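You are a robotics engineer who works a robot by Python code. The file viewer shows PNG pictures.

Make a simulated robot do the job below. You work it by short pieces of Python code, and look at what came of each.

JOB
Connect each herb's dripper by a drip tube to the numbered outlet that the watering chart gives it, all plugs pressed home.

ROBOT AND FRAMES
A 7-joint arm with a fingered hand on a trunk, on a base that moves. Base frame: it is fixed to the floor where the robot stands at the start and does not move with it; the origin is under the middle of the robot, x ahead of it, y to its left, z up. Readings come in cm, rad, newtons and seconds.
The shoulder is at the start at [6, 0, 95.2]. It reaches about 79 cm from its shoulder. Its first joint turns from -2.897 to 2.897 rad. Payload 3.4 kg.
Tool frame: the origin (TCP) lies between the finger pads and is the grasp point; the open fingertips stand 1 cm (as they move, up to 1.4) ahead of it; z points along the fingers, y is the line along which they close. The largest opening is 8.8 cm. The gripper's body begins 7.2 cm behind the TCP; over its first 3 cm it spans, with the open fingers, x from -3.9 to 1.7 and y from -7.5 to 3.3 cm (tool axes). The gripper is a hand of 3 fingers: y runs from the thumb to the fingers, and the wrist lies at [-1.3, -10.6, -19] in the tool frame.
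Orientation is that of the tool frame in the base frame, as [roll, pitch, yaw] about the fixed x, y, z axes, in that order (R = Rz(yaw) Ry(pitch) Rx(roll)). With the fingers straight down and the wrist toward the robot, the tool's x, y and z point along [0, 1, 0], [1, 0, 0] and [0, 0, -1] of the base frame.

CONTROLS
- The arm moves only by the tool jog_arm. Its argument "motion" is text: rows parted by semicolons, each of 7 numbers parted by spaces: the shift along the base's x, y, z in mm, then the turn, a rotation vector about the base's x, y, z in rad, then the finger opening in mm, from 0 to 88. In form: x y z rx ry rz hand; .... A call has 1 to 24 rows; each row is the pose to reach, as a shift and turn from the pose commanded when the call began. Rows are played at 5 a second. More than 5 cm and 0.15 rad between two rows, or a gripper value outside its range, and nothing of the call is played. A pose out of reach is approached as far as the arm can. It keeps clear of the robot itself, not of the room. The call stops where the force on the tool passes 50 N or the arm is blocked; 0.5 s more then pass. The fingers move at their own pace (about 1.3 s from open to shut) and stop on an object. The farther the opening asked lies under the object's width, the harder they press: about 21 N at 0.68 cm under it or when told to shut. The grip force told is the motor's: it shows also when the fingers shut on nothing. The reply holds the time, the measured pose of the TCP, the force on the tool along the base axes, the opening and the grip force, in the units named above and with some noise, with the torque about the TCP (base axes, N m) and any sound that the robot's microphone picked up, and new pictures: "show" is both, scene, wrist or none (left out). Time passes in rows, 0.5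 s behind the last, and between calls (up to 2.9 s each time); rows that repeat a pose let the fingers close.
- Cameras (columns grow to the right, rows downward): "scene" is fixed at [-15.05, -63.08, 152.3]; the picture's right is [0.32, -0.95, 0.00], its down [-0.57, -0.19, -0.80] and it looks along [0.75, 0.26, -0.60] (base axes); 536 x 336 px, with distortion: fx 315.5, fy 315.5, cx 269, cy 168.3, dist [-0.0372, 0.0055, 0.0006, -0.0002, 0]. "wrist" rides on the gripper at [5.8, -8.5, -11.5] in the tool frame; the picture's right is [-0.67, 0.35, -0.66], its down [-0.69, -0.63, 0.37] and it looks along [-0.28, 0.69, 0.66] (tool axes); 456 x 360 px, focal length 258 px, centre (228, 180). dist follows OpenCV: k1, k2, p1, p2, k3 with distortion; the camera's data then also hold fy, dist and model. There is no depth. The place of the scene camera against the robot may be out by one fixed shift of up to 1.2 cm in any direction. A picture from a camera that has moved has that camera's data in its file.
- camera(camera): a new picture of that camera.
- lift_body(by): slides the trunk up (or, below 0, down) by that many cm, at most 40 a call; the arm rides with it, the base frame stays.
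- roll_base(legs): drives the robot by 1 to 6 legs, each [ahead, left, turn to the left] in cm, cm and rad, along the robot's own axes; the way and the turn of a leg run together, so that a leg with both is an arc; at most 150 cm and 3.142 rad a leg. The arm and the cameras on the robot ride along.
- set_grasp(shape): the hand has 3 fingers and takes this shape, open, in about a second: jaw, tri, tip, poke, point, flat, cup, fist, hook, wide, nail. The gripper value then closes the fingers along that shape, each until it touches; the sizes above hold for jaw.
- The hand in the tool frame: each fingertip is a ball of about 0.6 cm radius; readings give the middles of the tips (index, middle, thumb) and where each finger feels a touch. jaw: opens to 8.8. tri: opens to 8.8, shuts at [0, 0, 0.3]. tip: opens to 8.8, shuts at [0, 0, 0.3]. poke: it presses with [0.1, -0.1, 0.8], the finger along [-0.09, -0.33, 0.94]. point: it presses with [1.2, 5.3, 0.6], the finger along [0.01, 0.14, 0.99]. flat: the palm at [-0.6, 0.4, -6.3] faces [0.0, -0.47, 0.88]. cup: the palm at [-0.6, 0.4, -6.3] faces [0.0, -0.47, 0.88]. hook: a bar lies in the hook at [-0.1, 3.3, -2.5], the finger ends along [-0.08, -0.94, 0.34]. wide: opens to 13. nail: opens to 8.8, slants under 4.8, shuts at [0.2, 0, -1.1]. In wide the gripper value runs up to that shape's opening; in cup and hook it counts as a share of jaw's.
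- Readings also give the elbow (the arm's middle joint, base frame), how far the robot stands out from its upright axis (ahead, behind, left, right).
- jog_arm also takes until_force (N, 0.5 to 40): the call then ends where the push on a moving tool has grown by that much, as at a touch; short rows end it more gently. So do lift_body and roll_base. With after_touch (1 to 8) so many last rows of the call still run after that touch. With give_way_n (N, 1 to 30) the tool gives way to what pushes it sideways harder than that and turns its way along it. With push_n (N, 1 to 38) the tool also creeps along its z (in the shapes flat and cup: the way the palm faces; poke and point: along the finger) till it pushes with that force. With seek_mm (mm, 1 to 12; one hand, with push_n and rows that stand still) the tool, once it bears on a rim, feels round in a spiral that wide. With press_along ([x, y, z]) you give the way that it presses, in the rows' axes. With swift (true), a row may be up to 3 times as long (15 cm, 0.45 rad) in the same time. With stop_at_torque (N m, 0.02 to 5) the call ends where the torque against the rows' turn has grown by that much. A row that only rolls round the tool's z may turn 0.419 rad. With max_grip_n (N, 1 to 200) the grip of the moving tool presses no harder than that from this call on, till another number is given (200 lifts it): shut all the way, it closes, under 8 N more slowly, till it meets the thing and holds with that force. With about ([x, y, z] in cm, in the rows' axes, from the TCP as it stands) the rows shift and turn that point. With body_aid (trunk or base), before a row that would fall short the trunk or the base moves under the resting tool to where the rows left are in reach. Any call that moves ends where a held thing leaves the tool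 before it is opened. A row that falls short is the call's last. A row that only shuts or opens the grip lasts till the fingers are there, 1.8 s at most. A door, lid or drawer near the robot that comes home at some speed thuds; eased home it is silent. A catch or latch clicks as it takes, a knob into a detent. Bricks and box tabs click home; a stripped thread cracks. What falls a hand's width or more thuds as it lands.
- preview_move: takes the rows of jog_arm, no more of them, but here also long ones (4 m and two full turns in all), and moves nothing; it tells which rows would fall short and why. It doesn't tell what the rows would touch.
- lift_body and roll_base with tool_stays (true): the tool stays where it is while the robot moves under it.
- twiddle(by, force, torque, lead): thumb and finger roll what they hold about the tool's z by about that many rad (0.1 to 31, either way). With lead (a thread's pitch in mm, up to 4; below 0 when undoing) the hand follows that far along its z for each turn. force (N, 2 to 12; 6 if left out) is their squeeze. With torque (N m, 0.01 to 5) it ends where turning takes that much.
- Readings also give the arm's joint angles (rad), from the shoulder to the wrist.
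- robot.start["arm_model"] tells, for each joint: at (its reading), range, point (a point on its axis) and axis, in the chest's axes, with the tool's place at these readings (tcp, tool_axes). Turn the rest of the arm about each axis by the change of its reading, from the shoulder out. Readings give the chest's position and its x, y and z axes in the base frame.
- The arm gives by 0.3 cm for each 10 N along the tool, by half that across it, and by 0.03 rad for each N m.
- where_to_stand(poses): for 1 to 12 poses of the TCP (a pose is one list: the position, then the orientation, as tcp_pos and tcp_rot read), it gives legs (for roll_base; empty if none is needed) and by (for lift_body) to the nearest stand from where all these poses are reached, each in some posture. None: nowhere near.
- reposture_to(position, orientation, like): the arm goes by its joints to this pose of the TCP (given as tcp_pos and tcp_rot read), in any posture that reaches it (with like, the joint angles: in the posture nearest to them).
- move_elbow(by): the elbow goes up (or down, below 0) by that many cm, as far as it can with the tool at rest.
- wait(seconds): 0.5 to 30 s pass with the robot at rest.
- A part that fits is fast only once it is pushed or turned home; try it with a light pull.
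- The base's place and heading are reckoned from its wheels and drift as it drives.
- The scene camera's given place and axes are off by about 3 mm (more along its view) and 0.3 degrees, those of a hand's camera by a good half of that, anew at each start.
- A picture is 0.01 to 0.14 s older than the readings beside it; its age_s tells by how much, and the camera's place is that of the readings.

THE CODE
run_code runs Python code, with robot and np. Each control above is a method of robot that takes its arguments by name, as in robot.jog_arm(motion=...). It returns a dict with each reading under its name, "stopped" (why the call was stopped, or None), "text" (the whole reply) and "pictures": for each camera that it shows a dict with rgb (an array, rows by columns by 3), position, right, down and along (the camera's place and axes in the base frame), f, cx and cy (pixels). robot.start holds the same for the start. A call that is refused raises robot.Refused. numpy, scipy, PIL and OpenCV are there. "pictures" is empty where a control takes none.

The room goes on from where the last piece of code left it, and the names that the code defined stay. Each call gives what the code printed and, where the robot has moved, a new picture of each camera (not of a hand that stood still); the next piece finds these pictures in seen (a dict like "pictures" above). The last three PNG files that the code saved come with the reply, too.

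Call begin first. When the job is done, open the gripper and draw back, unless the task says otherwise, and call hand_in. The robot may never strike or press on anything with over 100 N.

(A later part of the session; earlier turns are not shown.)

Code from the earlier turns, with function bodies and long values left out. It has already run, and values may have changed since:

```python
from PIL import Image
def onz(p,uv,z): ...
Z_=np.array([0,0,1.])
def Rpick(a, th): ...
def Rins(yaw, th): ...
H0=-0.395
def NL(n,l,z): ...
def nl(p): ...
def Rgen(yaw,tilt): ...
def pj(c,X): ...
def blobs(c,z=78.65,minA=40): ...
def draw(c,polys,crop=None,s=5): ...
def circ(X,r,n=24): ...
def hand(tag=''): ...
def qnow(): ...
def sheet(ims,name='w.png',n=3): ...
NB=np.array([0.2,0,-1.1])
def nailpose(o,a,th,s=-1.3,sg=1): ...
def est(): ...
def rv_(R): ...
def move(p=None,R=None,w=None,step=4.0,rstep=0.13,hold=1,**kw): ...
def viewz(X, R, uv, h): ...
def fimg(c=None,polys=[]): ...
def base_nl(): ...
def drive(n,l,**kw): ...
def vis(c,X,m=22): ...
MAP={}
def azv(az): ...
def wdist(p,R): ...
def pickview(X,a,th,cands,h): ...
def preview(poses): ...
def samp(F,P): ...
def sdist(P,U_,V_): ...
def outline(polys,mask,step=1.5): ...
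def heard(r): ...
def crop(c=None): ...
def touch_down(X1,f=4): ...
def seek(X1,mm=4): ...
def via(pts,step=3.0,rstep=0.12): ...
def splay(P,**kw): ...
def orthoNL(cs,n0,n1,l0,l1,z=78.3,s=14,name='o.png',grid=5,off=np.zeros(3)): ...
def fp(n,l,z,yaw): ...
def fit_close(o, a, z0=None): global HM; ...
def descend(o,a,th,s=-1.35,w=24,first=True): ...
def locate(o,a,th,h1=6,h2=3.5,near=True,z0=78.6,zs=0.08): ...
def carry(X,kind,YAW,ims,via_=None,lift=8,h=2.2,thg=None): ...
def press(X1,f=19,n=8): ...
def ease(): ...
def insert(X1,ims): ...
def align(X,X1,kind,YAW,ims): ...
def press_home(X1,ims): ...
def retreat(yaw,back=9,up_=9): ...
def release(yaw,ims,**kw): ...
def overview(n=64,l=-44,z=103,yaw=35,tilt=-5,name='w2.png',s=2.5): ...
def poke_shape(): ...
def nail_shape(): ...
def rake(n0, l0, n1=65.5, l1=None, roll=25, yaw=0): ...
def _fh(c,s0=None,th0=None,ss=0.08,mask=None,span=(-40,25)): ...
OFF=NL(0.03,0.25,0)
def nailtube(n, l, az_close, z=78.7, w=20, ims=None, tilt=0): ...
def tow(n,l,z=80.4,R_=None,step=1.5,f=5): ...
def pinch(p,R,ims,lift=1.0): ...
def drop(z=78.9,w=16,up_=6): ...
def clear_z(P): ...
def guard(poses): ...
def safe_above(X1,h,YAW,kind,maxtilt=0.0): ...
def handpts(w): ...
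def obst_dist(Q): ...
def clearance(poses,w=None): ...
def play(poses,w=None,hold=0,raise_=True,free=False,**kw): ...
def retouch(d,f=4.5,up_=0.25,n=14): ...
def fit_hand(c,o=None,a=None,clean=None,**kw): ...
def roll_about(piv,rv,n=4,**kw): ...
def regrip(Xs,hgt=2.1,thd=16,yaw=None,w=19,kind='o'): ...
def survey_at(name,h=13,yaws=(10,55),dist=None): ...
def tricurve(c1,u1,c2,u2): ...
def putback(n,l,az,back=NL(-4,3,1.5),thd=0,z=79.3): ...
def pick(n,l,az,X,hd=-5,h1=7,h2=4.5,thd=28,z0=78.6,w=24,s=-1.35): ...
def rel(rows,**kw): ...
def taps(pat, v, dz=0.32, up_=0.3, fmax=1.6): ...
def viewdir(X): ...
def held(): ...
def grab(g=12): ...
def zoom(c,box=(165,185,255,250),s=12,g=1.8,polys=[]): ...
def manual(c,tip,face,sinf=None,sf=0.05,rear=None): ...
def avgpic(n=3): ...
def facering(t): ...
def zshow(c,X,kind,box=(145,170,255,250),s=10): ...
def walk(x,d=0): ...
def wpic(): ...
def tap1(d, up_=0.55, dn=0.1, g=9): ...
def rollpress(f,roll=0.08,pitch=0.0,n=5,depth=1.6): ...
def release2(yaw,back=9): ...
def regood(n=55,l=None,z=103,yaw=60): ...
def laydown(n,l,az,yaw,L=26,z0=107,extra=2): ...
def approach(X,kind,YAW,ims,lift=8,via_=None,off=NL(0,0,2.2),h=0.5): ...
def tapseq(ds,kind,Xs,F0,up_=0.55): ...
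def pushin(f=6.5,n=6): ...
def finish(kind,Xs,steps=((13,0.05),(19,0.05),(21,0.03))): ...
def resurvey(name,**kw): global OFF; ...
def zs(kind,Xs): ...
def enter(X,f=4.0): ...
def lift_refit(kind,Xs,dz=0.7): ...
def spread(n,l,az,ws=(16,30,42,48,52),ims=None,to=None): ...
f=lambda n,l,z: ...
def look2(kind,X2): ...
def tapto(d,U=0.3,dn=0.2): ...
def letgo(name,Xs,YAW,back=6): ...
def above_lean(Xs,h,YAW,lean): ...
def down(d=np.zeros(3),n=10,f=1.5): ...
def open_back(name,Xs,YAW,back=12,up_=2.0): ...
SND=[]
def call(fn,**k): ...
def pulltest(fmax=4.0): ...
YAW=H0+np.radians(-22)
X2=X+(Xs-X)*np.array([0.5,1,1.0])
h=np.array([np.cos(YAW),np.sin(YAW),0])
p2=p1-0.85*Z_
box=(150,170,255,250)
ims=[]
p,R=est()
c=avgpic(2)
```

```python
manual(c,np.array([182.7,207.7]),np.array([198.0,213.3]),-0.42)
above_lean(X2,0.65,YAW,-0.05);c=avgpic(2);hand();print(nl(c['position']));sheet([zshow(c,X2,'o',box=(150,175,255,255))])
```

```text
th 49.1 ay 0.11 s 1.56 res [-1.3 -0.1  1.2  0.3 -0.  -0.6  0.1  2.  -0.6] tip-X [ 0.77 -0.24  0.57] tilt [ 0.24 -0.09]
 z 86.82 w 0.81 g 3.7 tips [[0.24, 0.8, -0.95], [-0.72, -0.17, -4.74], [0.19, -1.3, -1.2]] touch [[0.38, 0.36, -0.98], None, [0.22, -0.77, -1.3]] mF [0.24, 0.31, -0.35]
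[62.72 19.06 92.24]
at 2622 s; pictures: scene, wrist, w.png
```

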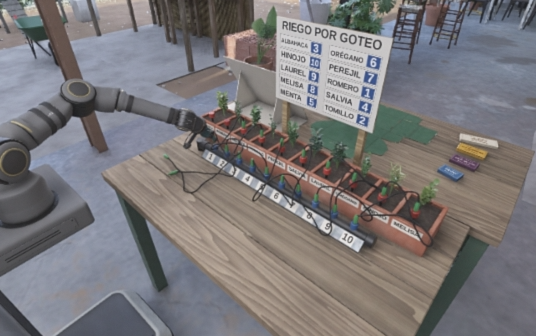

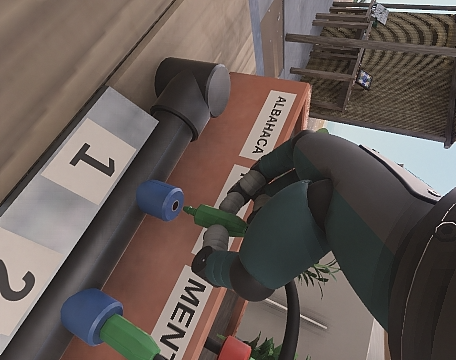

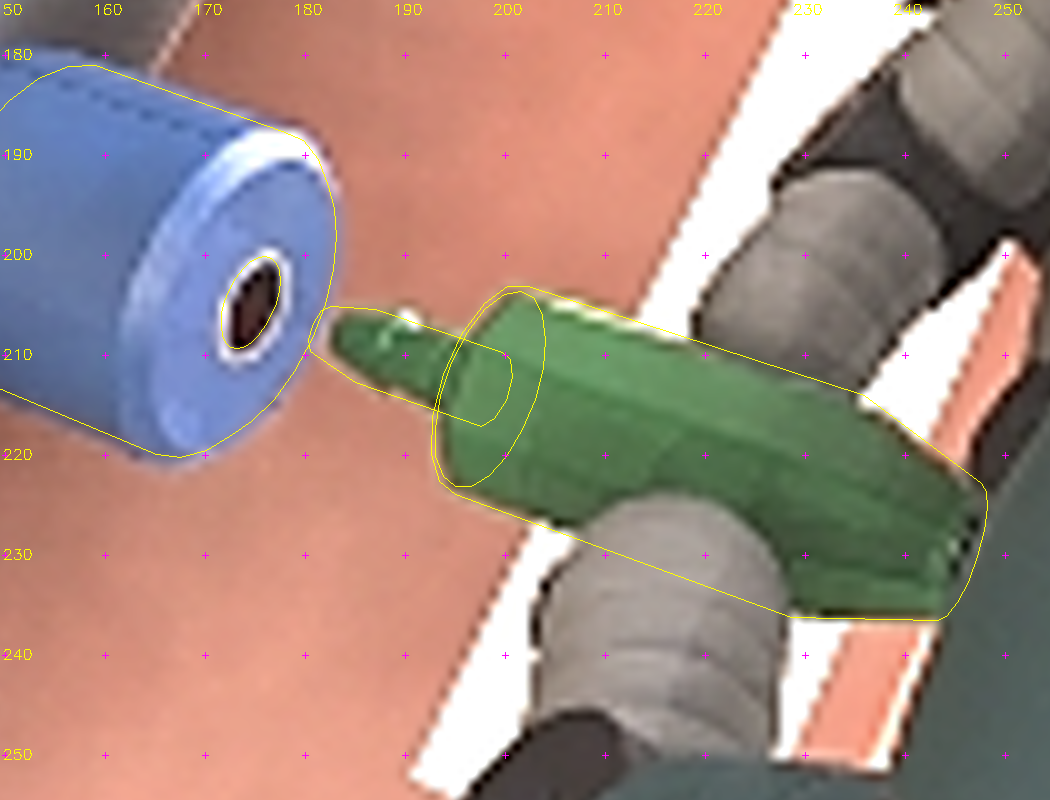

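```python
v=viewdir(X2);u=np.cross(Z_,v);down(-0.24*v+0.0*u,n=10);c=look2('o',X2)
```

```text
dz -0.79 F(v,u,z) -0.2 0.2 1.6
 z 86.04 w 0.77 g 4.6 tips [[0.33, 0.78, -1.16], [-0.72, -0.17, -4.74], [0.19, -1.3, -1.2]] touch [[0.38, 0.45, -1.02], None, [0.13, -0.9, -1.26]] mF [-0.12, 0.26, 1.57]
at 2625 s; pictures: scene, wrist, w.png
```

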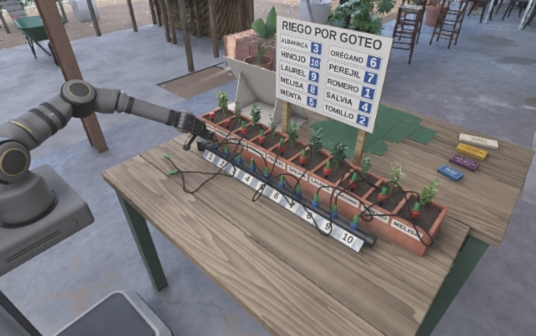

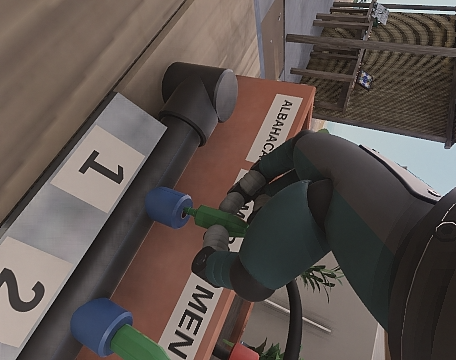

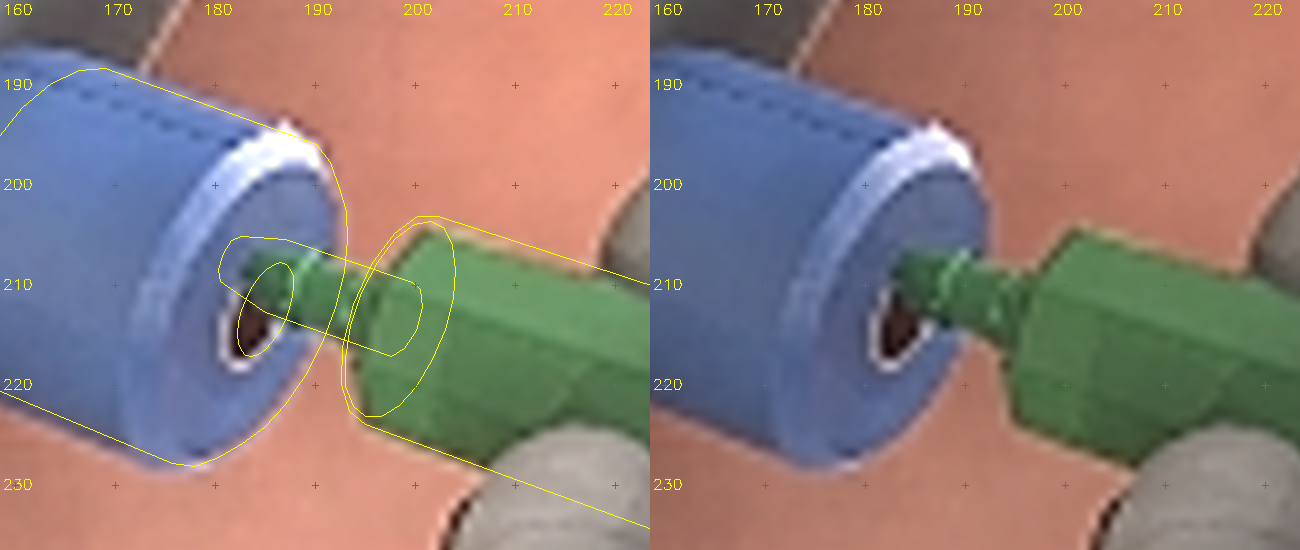

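```python
tapto(0.10*v-0.22*u,U=0.35,dn=0.15);c=look2('o',X2)
```

```text
F(v,u,z) 0.5 0.4 0.6
 z 86.10 w 0.77 g 3.6 tips [[0.24, 0.84, -1.06], [-0.72, -0.17, -4.74], [0.19, -1.3, -1.2]] touch [[0.57, 0.39, -0.64], None, [0.19, -0.95, -1.26]] mF [0.56, 0.26, 0.55]
at 2629 s; pictures: scene, wrist, w.png
```

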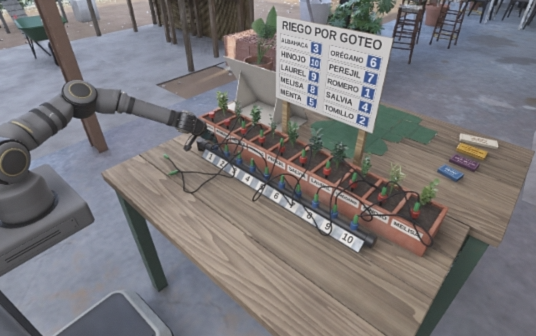

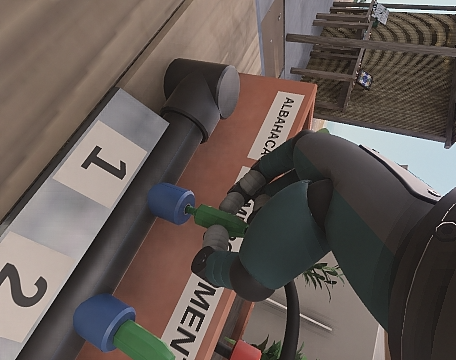

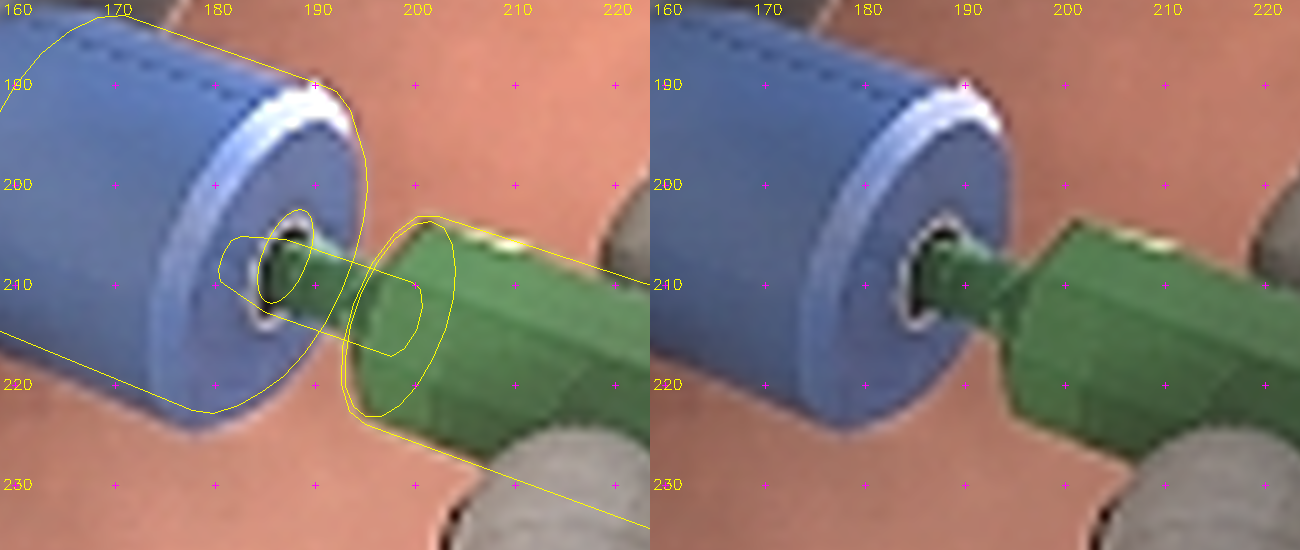

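```python
rel([0*Z_]*2,max_grip_n=13)
ok=rollpress(6,0.0,pitch=0.0,depth=2.2,n=6);c=look2('o',X2)
```

```text
rollpress dz -0.38 F(h,y,z) -0.0 2.6 2.9 [] None
 z 85.72 w 0.61 g 21.3 tips [[0.24, 0.84, -1.06], [-0.77, -0.2, -4.9], [0.22, -1.03, -1.19]] touch [[0.4, 0.6, -0.57], None, [0.2, -0.67, -1.08]] mF [1.82, 1.84, 2.86]
at 2635 s; pictures: scene, wrist, w.png
```

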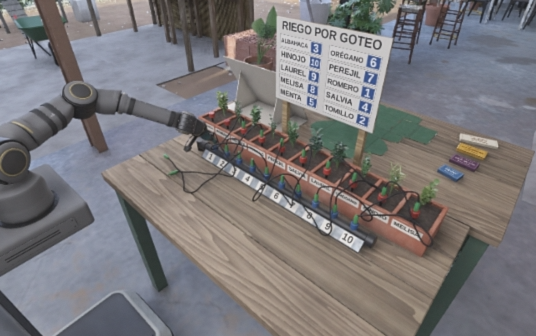

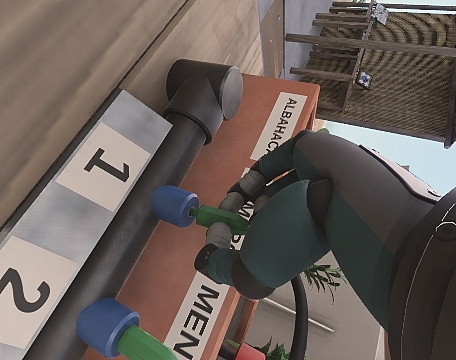

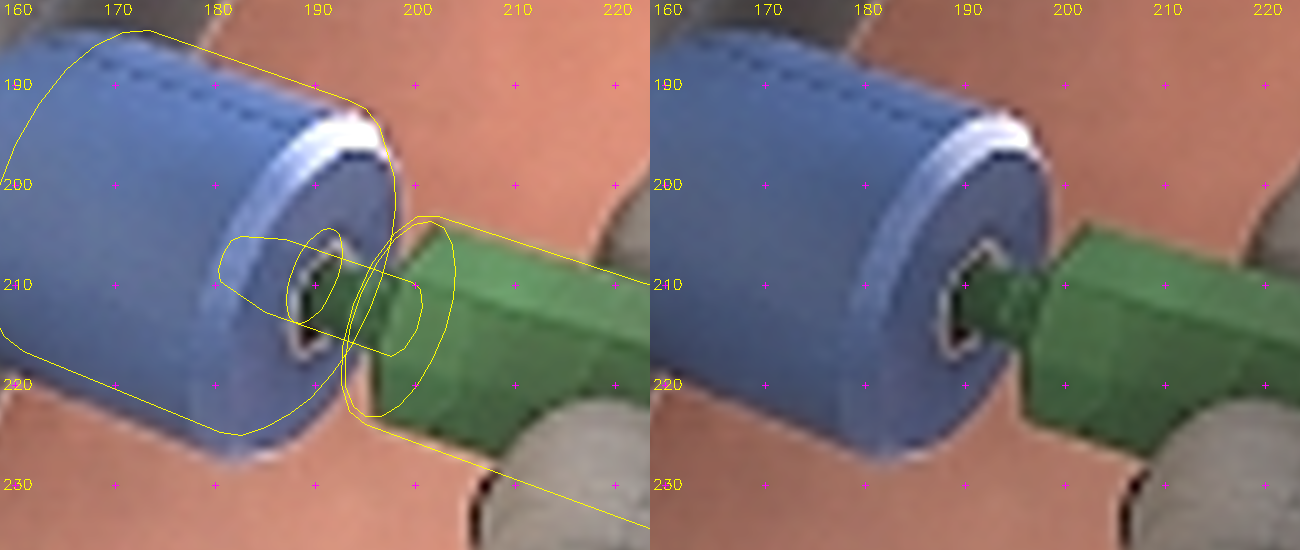

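```python
ok=finish('o',X2,steps=((12,0.07),(19,0.04),(21,0.03)));print(ok,SND[-2:]);c=look2('o',X2);print(nl(c['position']))
```

```text
rollpress dz -0.30 F(h,y,z) 0.2 2.0 9.6 [] None
 z 85.42 w 0.61 g 21.4 tips [[0.24, 0.84, -1.06], [-0.77, -0.2, -4.9], [0.07, -1.19, -1.22]] touch [[0.33, 0.47, -0.57], None, [0.19, -0.63, -0.83]] mF [1.6, 1.3, 9.55]
  [sound] (2638.5, ['heard: snap'])
rollpress dz -0.70 F(h,y,z) 1.8 0.6 16.4 ['heard: snap'] None
 z 84.73 w 0.65 g 20.9 tips [[0.28, 0.98, -1.04], [-0.77, -0.2, -4.9], [0.03, -1.14, -1.28]] touch [[0.31, 0.58, -0.66], None, [0.11, -0.73, -0.91]] mF [1.68, -0.82, 16.43]
press: depth 1.55 [ 0.01 -0.01 -0.01] F [0.05, -0.34, 17.63] g 21.3  []
True [(2638.5, ['heard: snap'])]
[62.56 18.45 89.14]
at 2640 s; pictures: scene, wrist, w.png
```

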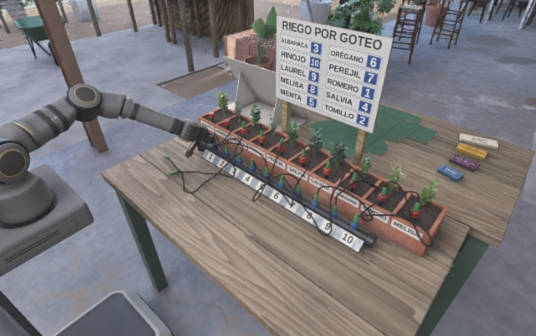

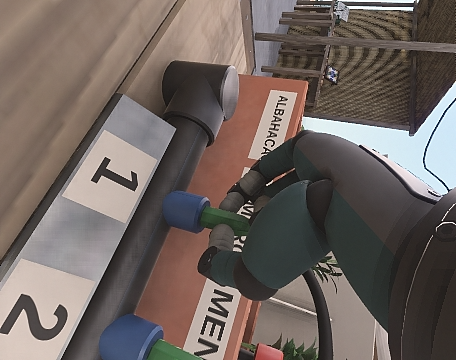

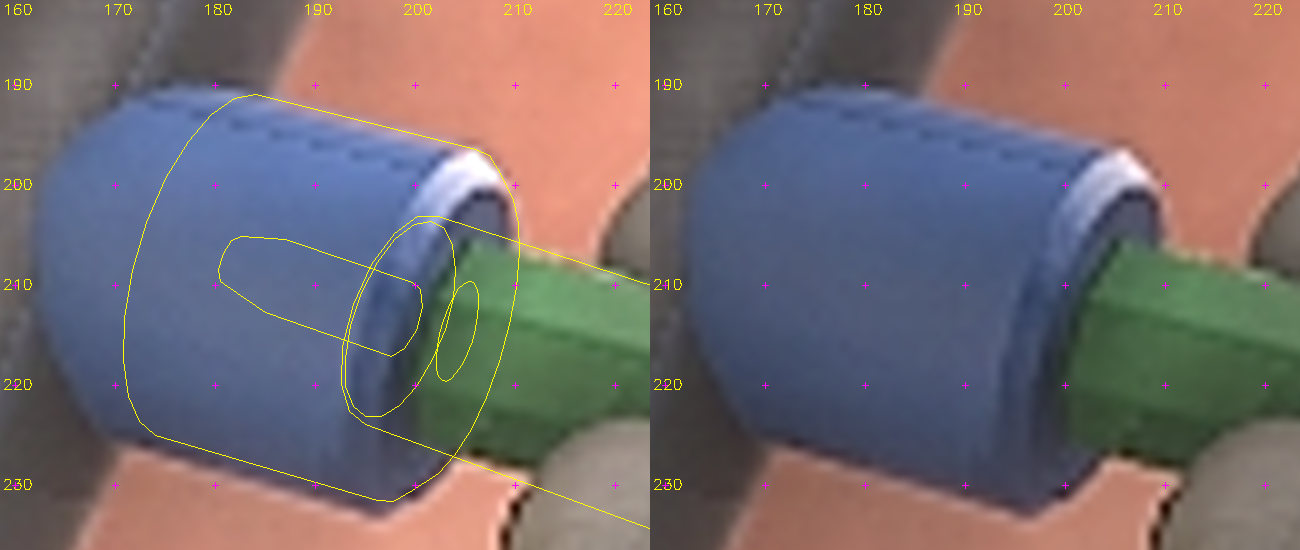

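```python
open_back('o1',X2,YAW,back=9,up_=4)
p,R=est();play(via([(p-4*h+NL(0,3,9),R)],step=1.5),until_force=4);splay(via([(NL(58,32,104),Rgen(45,0))]))
if qnow()[5]>0: regood(56,32,105,55)
c1=overview(56,26,103,yaw=50,s=2.5,name='w2.png');c2=overview(54,12,106,yaw=45,s=2.5,name='w.png');orthoNL([c1,c2],40,80,-8,48,z=78.3,s=18,name='o.png');print(qnow())
```

```text
open 2.09 [None, [-0.75, 0.05, -2.1], None] [-3.24, 1.38, 3.93] []
retreat F [-0.37, 0.26, -0.14] [] None
[62.62 37.54 78.65] az 82 184 len 4.0
[58.19 26.11 78.65] az 164 322 len 4.4
[62.76 37.63 78.65] az 81 127 len 3.9
[58.33 26.15 78.65] az 165 204 len 4.2
[-0.56  0.55 -1.33  1.83 -1.9  -1.32  1.2 ]
at 2656 s; pictures: scene, wrist, w2.png, w.png, o.png
```

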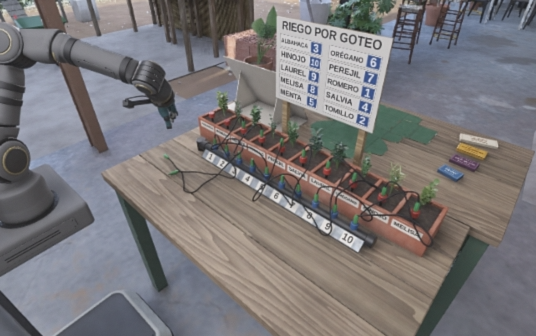

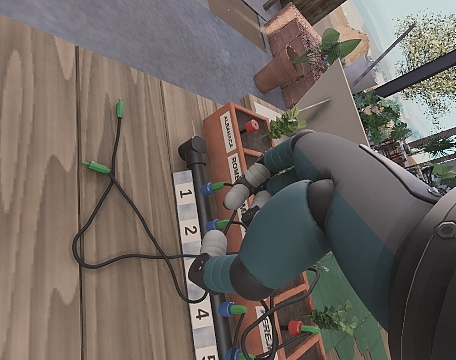

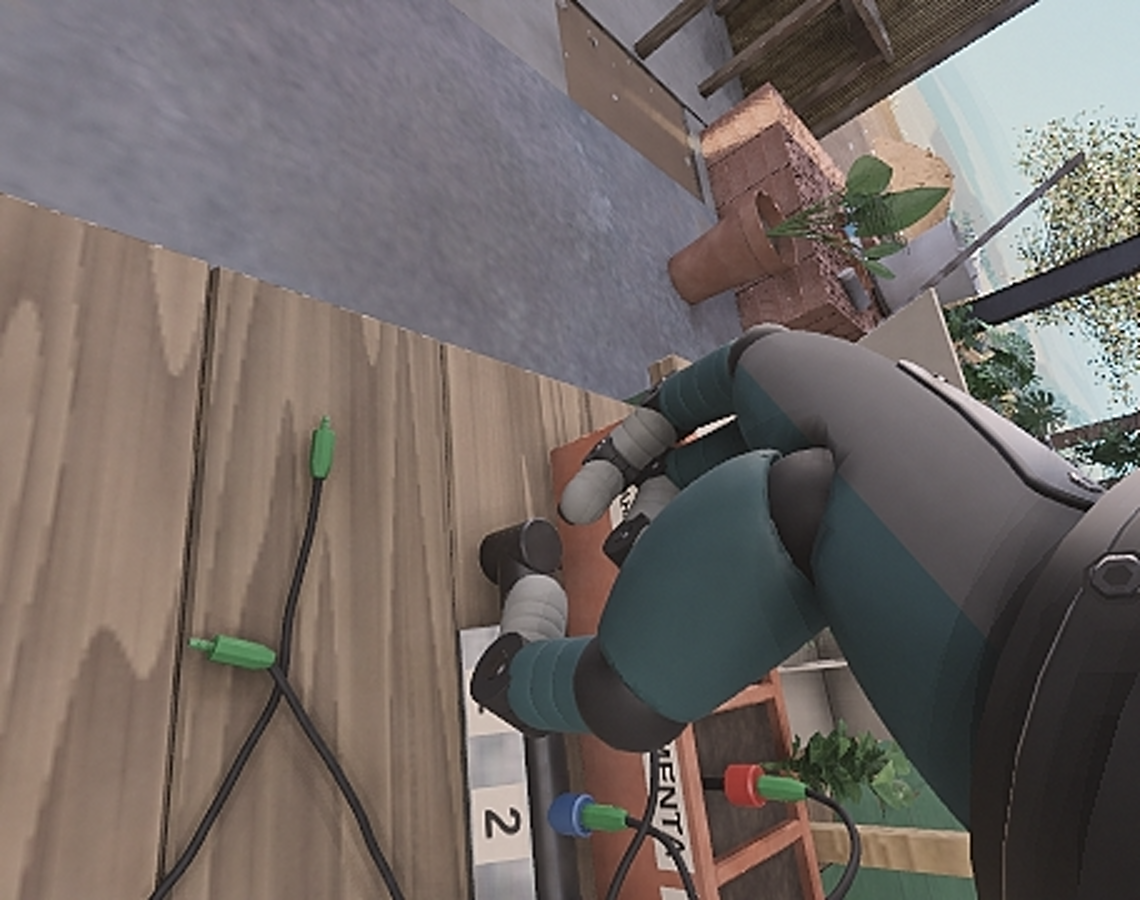

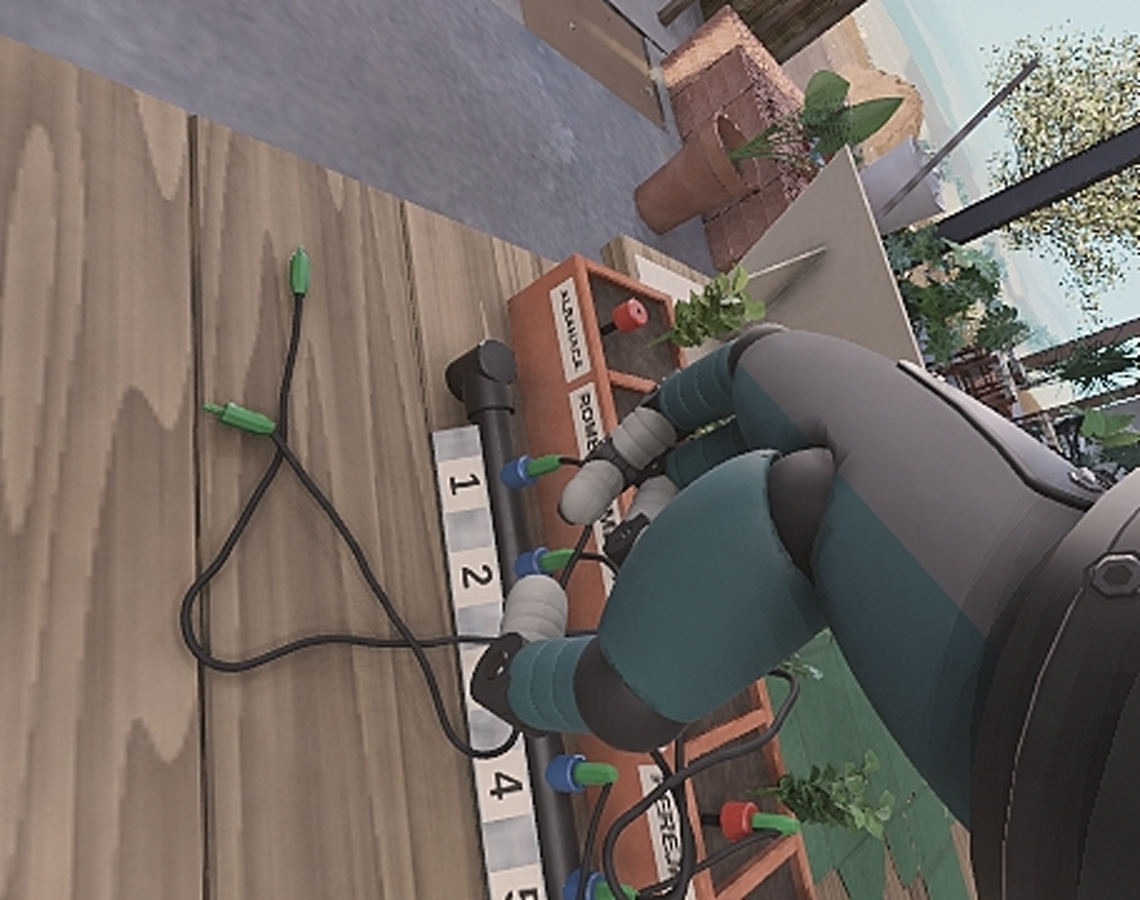

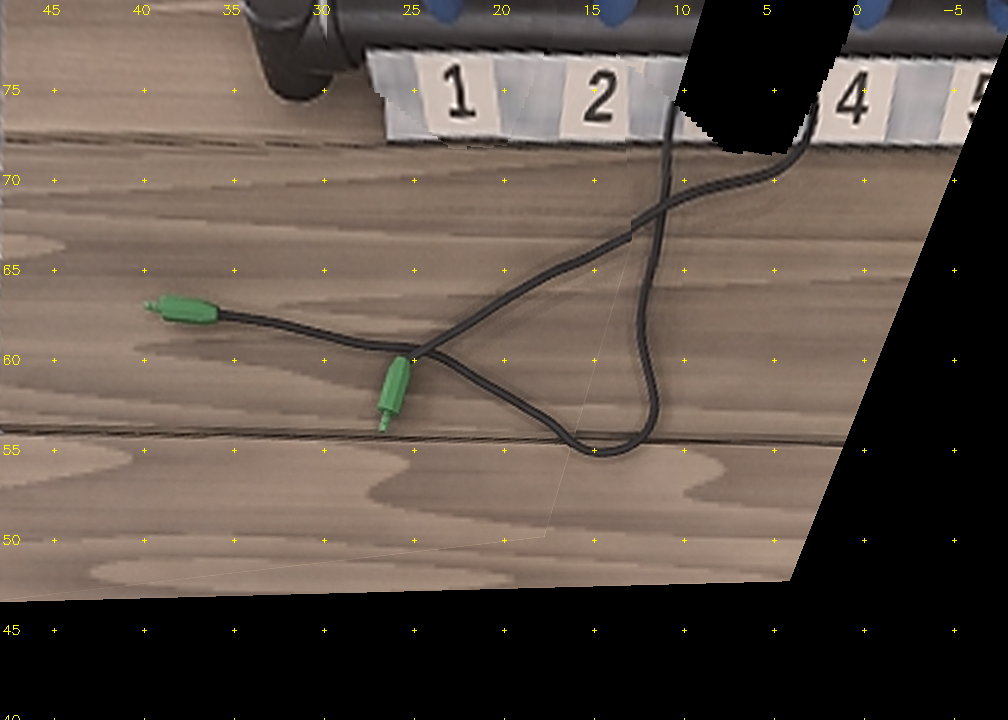

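```python
splay(via([(NL(54,22,101),Rgen(35,0)),(NL(55,22,90),Rgen(31,0))]))
ims=[];R=Rgen(31,0);b=NL(62.9,20.3,78.65);p=b-R@NB;w=16
r=play(via([(p+NL(-1,-2.5,4),R)],step=1.2),w=16,hold=1);c=wpic();y=R[:,1]
im=draw(c,[pj(c,circ(b+y*(w/20+0.6),0.6)),pj(c,circ(b-y*(w/20+0.6),0.6)),pj(c,circ(b,0.1))],(60,90,300,300),4);Image.fromarray(im).save('w.png');print(qnow())
```

```text
[-0.36  1.16 -0.85  1.66 -1.24 -0.99  1.15]
at 2661 s; pictures: scene, wrist, w.png
```

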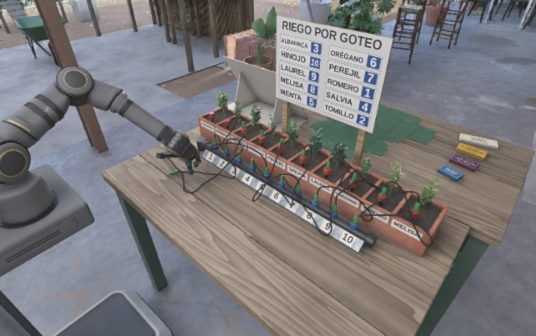

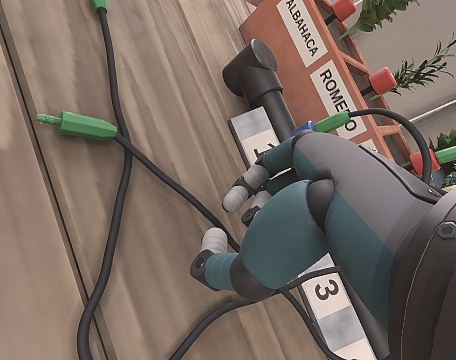

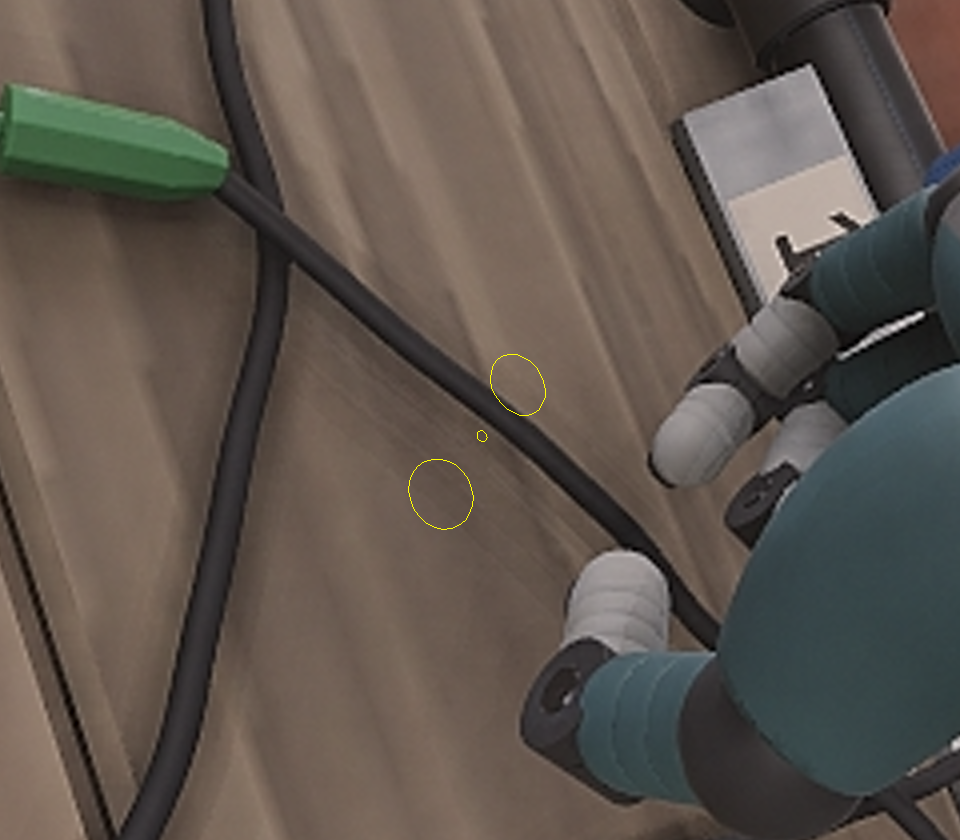

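```python
for z in np.arange(78.2,81,0.3):
    q=onz(c,(186.2,194.5),z);print(round(z,1),nl(q),[int(cc['rgb'][int(round(pj(cc,q)[0][1])),int(round(pj(cc,q)[0][0]))].mean()) for cc in (c1,c2)])
```

```text
78.2 [63.91 20.52 78.2 ] [100, 43]
78.5 [63.67 20.48 78.5 ] [98, 72]
78.8 [63.43 20.43 78.8 ] [82, 49]
79.1 [63.19 20.38 79.1 ] [73, 49]
79.4 [62.95 20.34 79.4 ] [73, 60]
79.7 [62.72 20.29 79.7 ] [49, 60]
80.0 [62.48 20.25 80.  ] [64, 56]
80.3 [62.24 20.2  80.3 ] [51, 56]
80.6 [62.   20.16 80.6 ] [50, 33]
80.9 [61.77 20.11 80.9 ] [96, 33]
at 2661 s; pictures: none, as the robot has not moved
```

```python
ims=[];move(p+[0,0,2.5],R,w=21,step=1.0);ims.append(fimg());move(p+[0,0,1.0],R,step=0.5);ims.append(fimg());pinch(p,R,ims,lift=2.0);sheet(ims,n=2)
```

```text
shut z 77.61 w 0.0 g 5.1 tips [[0.27, 0.21, -0.98], [-0.76, -0.31, -4.17], [0.08, -0.51, -0.99]] touch None mF [-0.92, -0.19, 2.44]
lift z 79.49 w 0.0 g 4.6 tips [[0.27, 0.21, -0.98], [-0.71, -0.36, -4.62], [0.11, -0.55, -1.05]] touch None mF None
at 2670 s; pictures: scene, wrist, w.png
```

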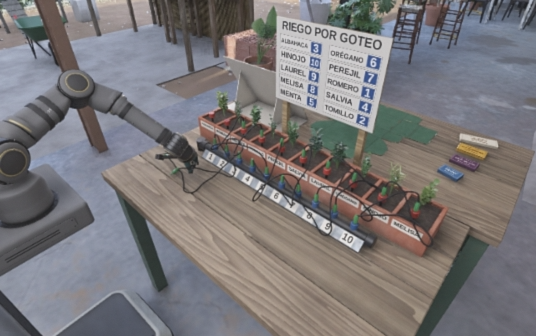

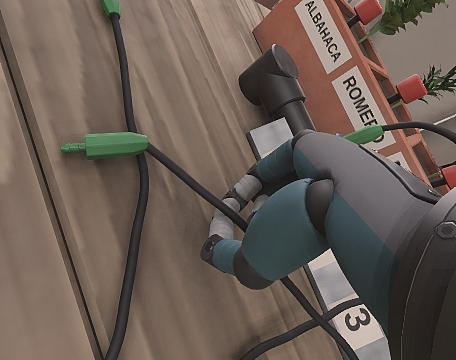

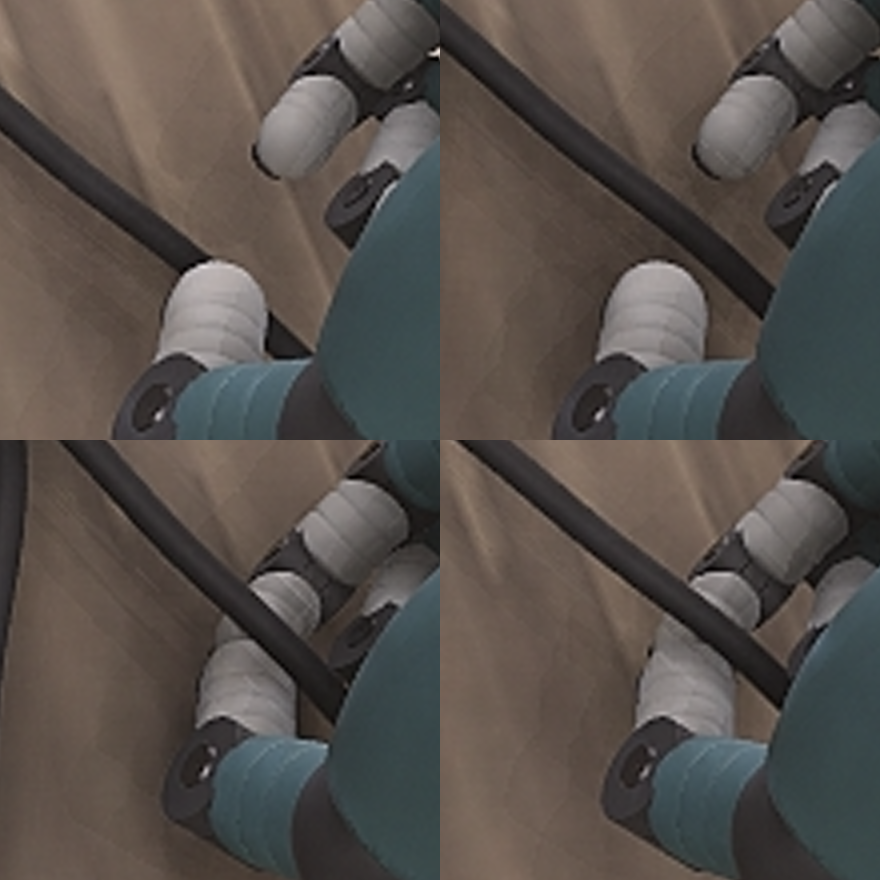

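```python
ims=[];p2=NL(62.9,20.3,79.0)-R@NB;move(p2,R,step=0.5);move(w=14,hold=3);ims.append(fimg())
p3=NL(62.9,20.3,79.95)-R@NB;move(p3,R,step=0.4,hold=2);ims.append(fimg());sheet(ims,n=2);hand()
```

```text
z 79.03 w 1.38 g 0.1 tips [[0.19, 1.27, -1.09], [-0.73, -0.35, -3.96], [0.21, -1.42, -1.1]] touch None mF [0.06, 0.14, 0.4]
at 2675 s; pictures: scene, wrist, w.png
```

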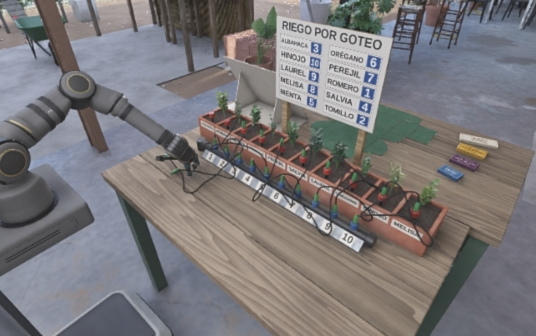

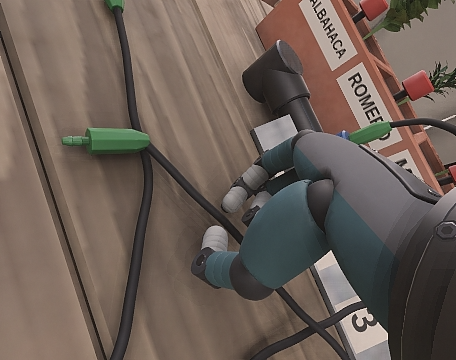

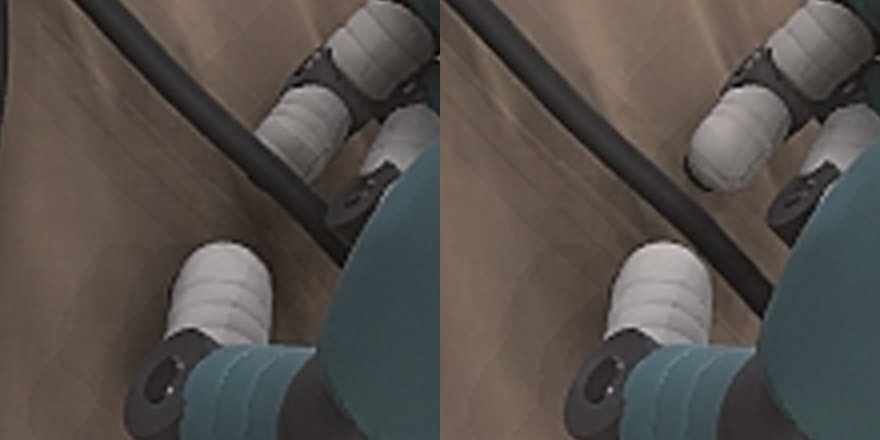

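```python
ims=[];move(p3+0.2*R[:,1],R,hold=1);r=move(w=0,hold=6,max_grip_n=5);hand();ims.append(fimg());move(est()[0]+[0,0,2],step=0.5,hold=2);hand();ims.append(fimg());sheet(ims,n=2)
```

```text
z 78.88 w 0.0 g 4.8 tips [[0.29, 0.56, -0.84], [-0.7, -0.11, -4.81], [0.19, -0.84, -1.14]] touch None mF [0.12, -0.23, 0.06]
 z 80.90 w 0.0 g 5.4 tips [[0.3, 0.56, -1.0], [-0.72, -0.2, -4.73], [0.19, -0.84, -1.14]] touch None mF [-0.02, -0.15, -0.16]
at 2679 s; pictures: scene, wrist, w.png
```

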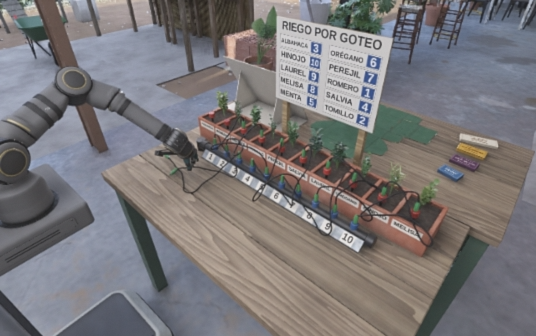

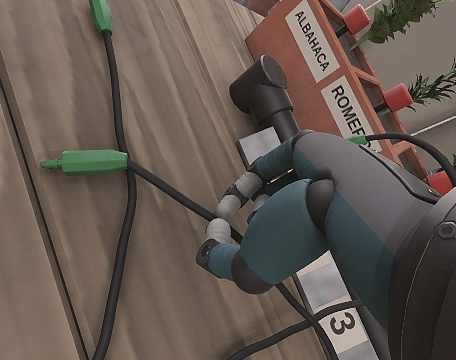

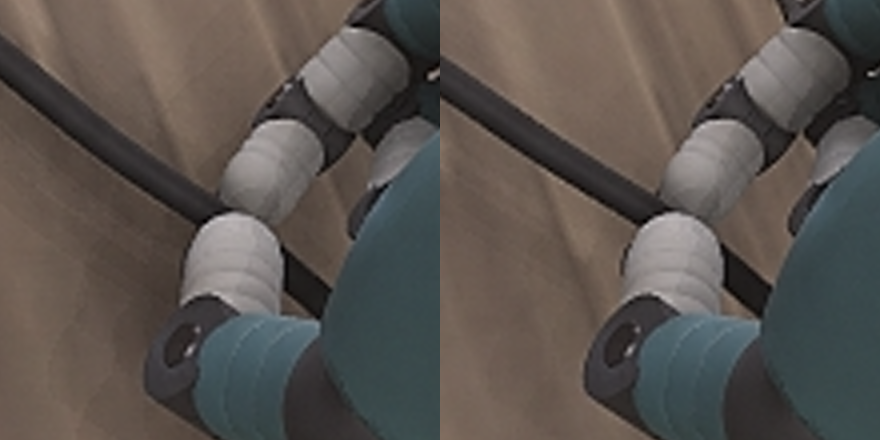

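```python
ims=[];tow(62,21,85,step=0.8);tow(52,31,85,step=1.0);move(hold=3);ims.append(wpic()['rgb'])
tow(52.5,30.2,82.3,step=0.5);tow(54,27.5,79.8,step=0.4);ims.append(wpic()['rgb']);tow(55,26,79.3,step=0.4);ims.append(wpic()['rgb']);sheet(ims)
```

```text
tow F [0.5, -0.2, 0.0] None
tow F [-0.3, -0.8, 0.2] None
tow F [-0.4, -0.5, -0.6] None
tow F [0.4, 0.2, -0.5] None
tow F [0.1, -0.5, 0.0] None
at 2692 s; pictures: scene, wrist, w.png
```

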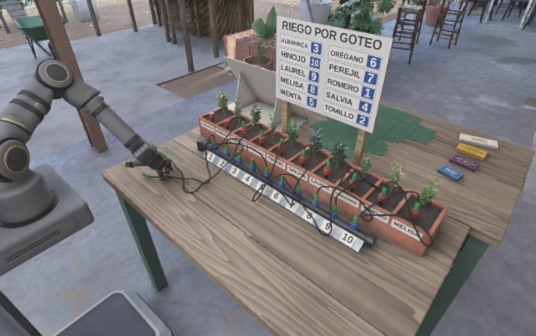

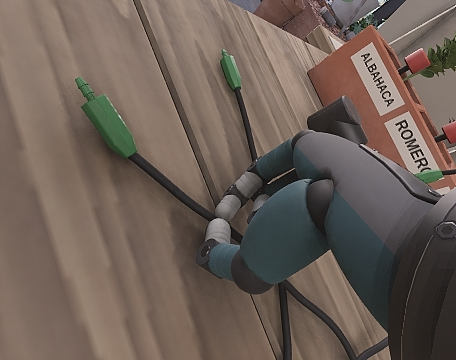

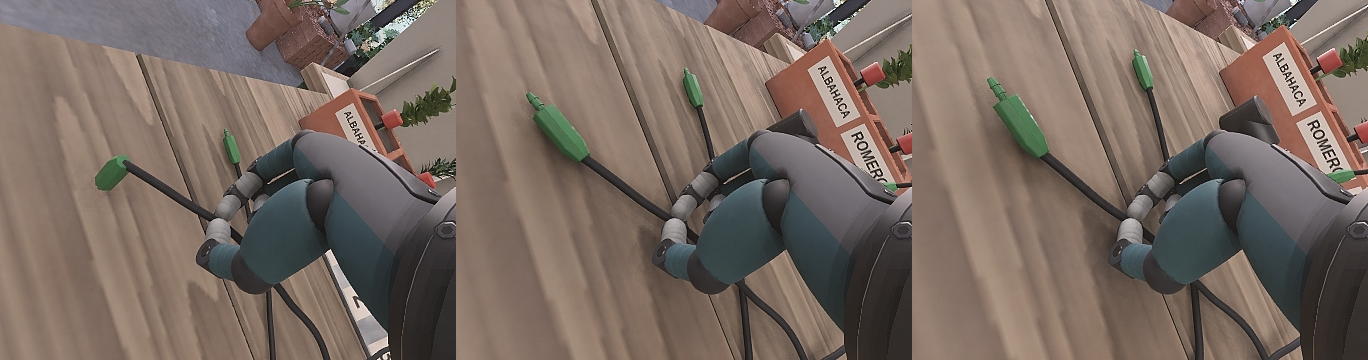

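```python
drop(z=78.7);c=overview(54,24,101,yaw=45,s=2.5,name='w2.png');bl=blobs(c)
def stands(n,l,az,Xt,hd,thd=30,ns=(6,8,10,12),ls=(10,16,22,28,34)):
    th=np.radians(thd);a=azv(az);o=NL(n,l,78.6)+1.2*a;b=base_nl()[0]
    for bn in ns:
        row=[]
        for bl_ in ls:
            sh=NL(b[0]-bn,b[1]-bl_,0);R=Rpick(a,th);R1=Rins(H0+np.radians(hd),np.radians(50))
            row.append('%4.1f/%4.1f/%4.1f'%(max(wdist(viewz(o-1.2*a,R,uv,7)+sh,R) for uv in [(165,165),(190,150),(150,200)]),wdist(nailpose(o,a,th)[0]+sh,R),wdist(Xt+1.2*Z_-R1@NB+sh,R1)))
        print(bn,row)
stands(52,32,108,MAP['d2']+OFF,-36)
```

```text
[63.09 37.48 78.65] az 80 170 len 4.0
[53.81 30.93 78.65] az 149 329 len 4.1
6 ['33.2/38.2/60.7', '33.6/37.3/59.8', '35.0/37.4/59.5', '37.3/38.4/59.7', '40.4/40.3/60.6']
8 ['31.3/36.5/58.8', '31.7/35.6/57.8', '33.2/35.6/57.5', '35.6/36.7/57.8', '38.8/38.7/58.7']
10 ['29.5/34.8/56.8', '29.9/33.8/55.8', '31.4/33.9/55.5', '34.0/35.0/55.8', '37.3/37.1/56.7']
12 ['27.6/33.2/54.9', '28.0/32.2/53.8', '29.7/32.2/53.5', '32.4/33.4/53.8', '35.9/35.6/54.8']
at 2697 s; pictures: scene, wrist, w2.png
```

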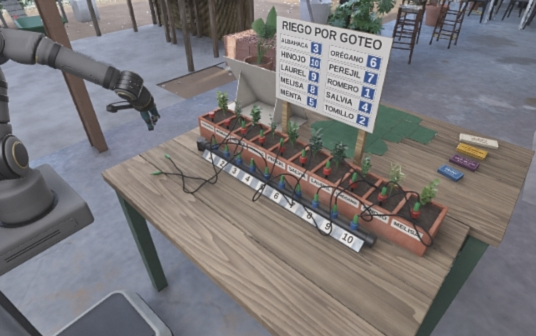

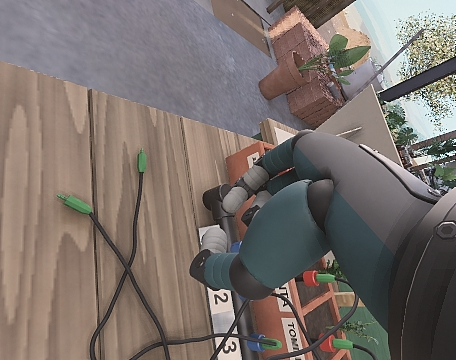

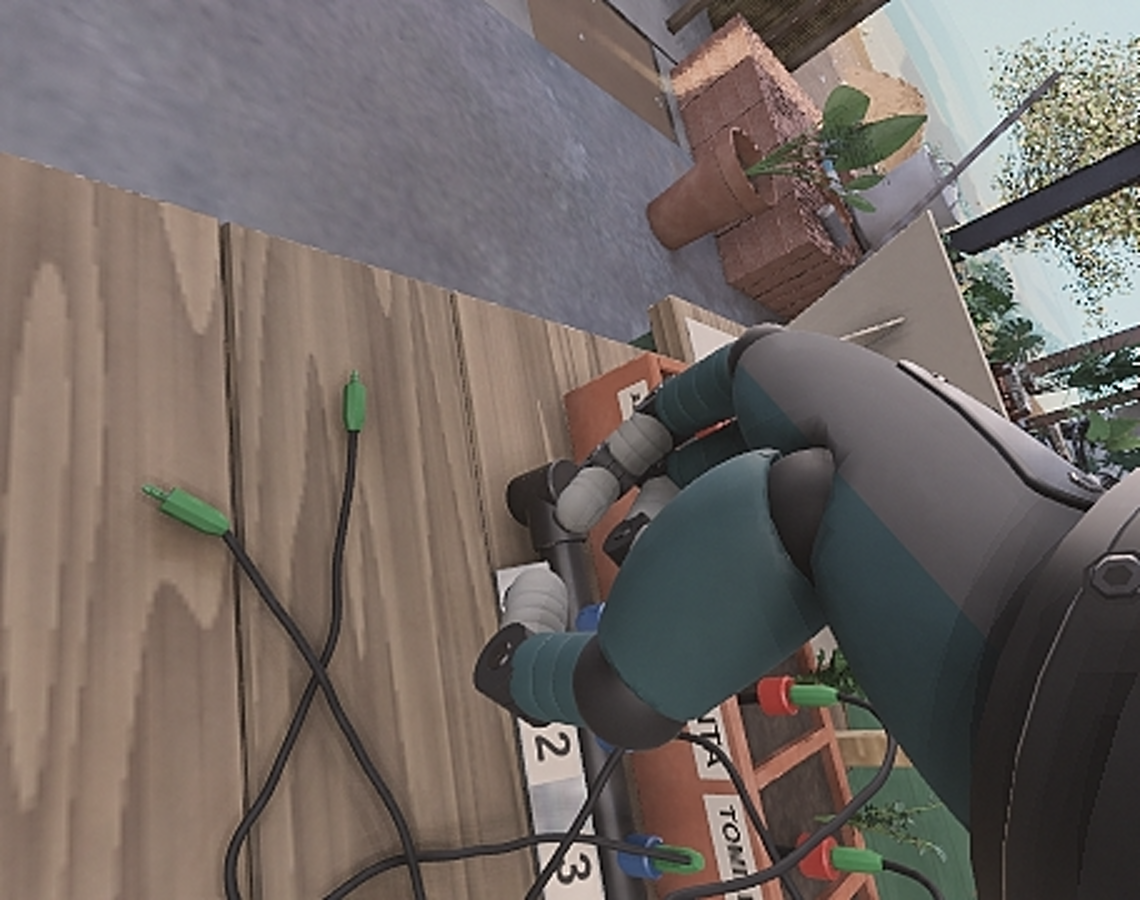

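```python
splay(via([(NL(56,30,104),Rgen(35,0))]));drive(11.6,22.5);splay(via([(NL(66,30,105),Rgen(15,-10))]))
S,ims0=resurvey('d2',h=13,yaws=(-5,28));X=S['d2'][0];print(nl(X));SV=dict(S)
splay(via([(NL(66,30,106),Rgen(30,-10))]));c=overview(56,24,102,yaw=45,s=2.5,name='w2.png');sheet(ims0,n=2);print(qnow())
```

```text
base (array([12.16, 22.81]), -0.396) None
o1 2 [76.57 21.92 84.1 ] d [ 0.1 -0.5  0. ] e 0.105 r 1.07
d1 2 [86.33 34.46 90.35] d [ 0.02 -0.82  0.  ] e 0.022 r 1.20
o2 2 [76.43 14.89 84.1 ] d [ 0.08 -0.51  0.  ] e 0.076 r 1.07
d2 2 [86.17 24.66 90.35] d [ 0.02 -0.74  0.  ] e 0.018 r 1.21
OFF [ 0.05 -0.64  0.  ]
[86.17 24.66 90.35]
[62.92 37.45 78.65] az 80 185 len 4.0
[53.64 30.93 78.65] az 148 370 len 4.2
[-1.23  0.35 -1.53  2.17 -1.93 -0.92  1.31]
at 2707 s; pictures: scene, wrist, w2.png, w.png
```

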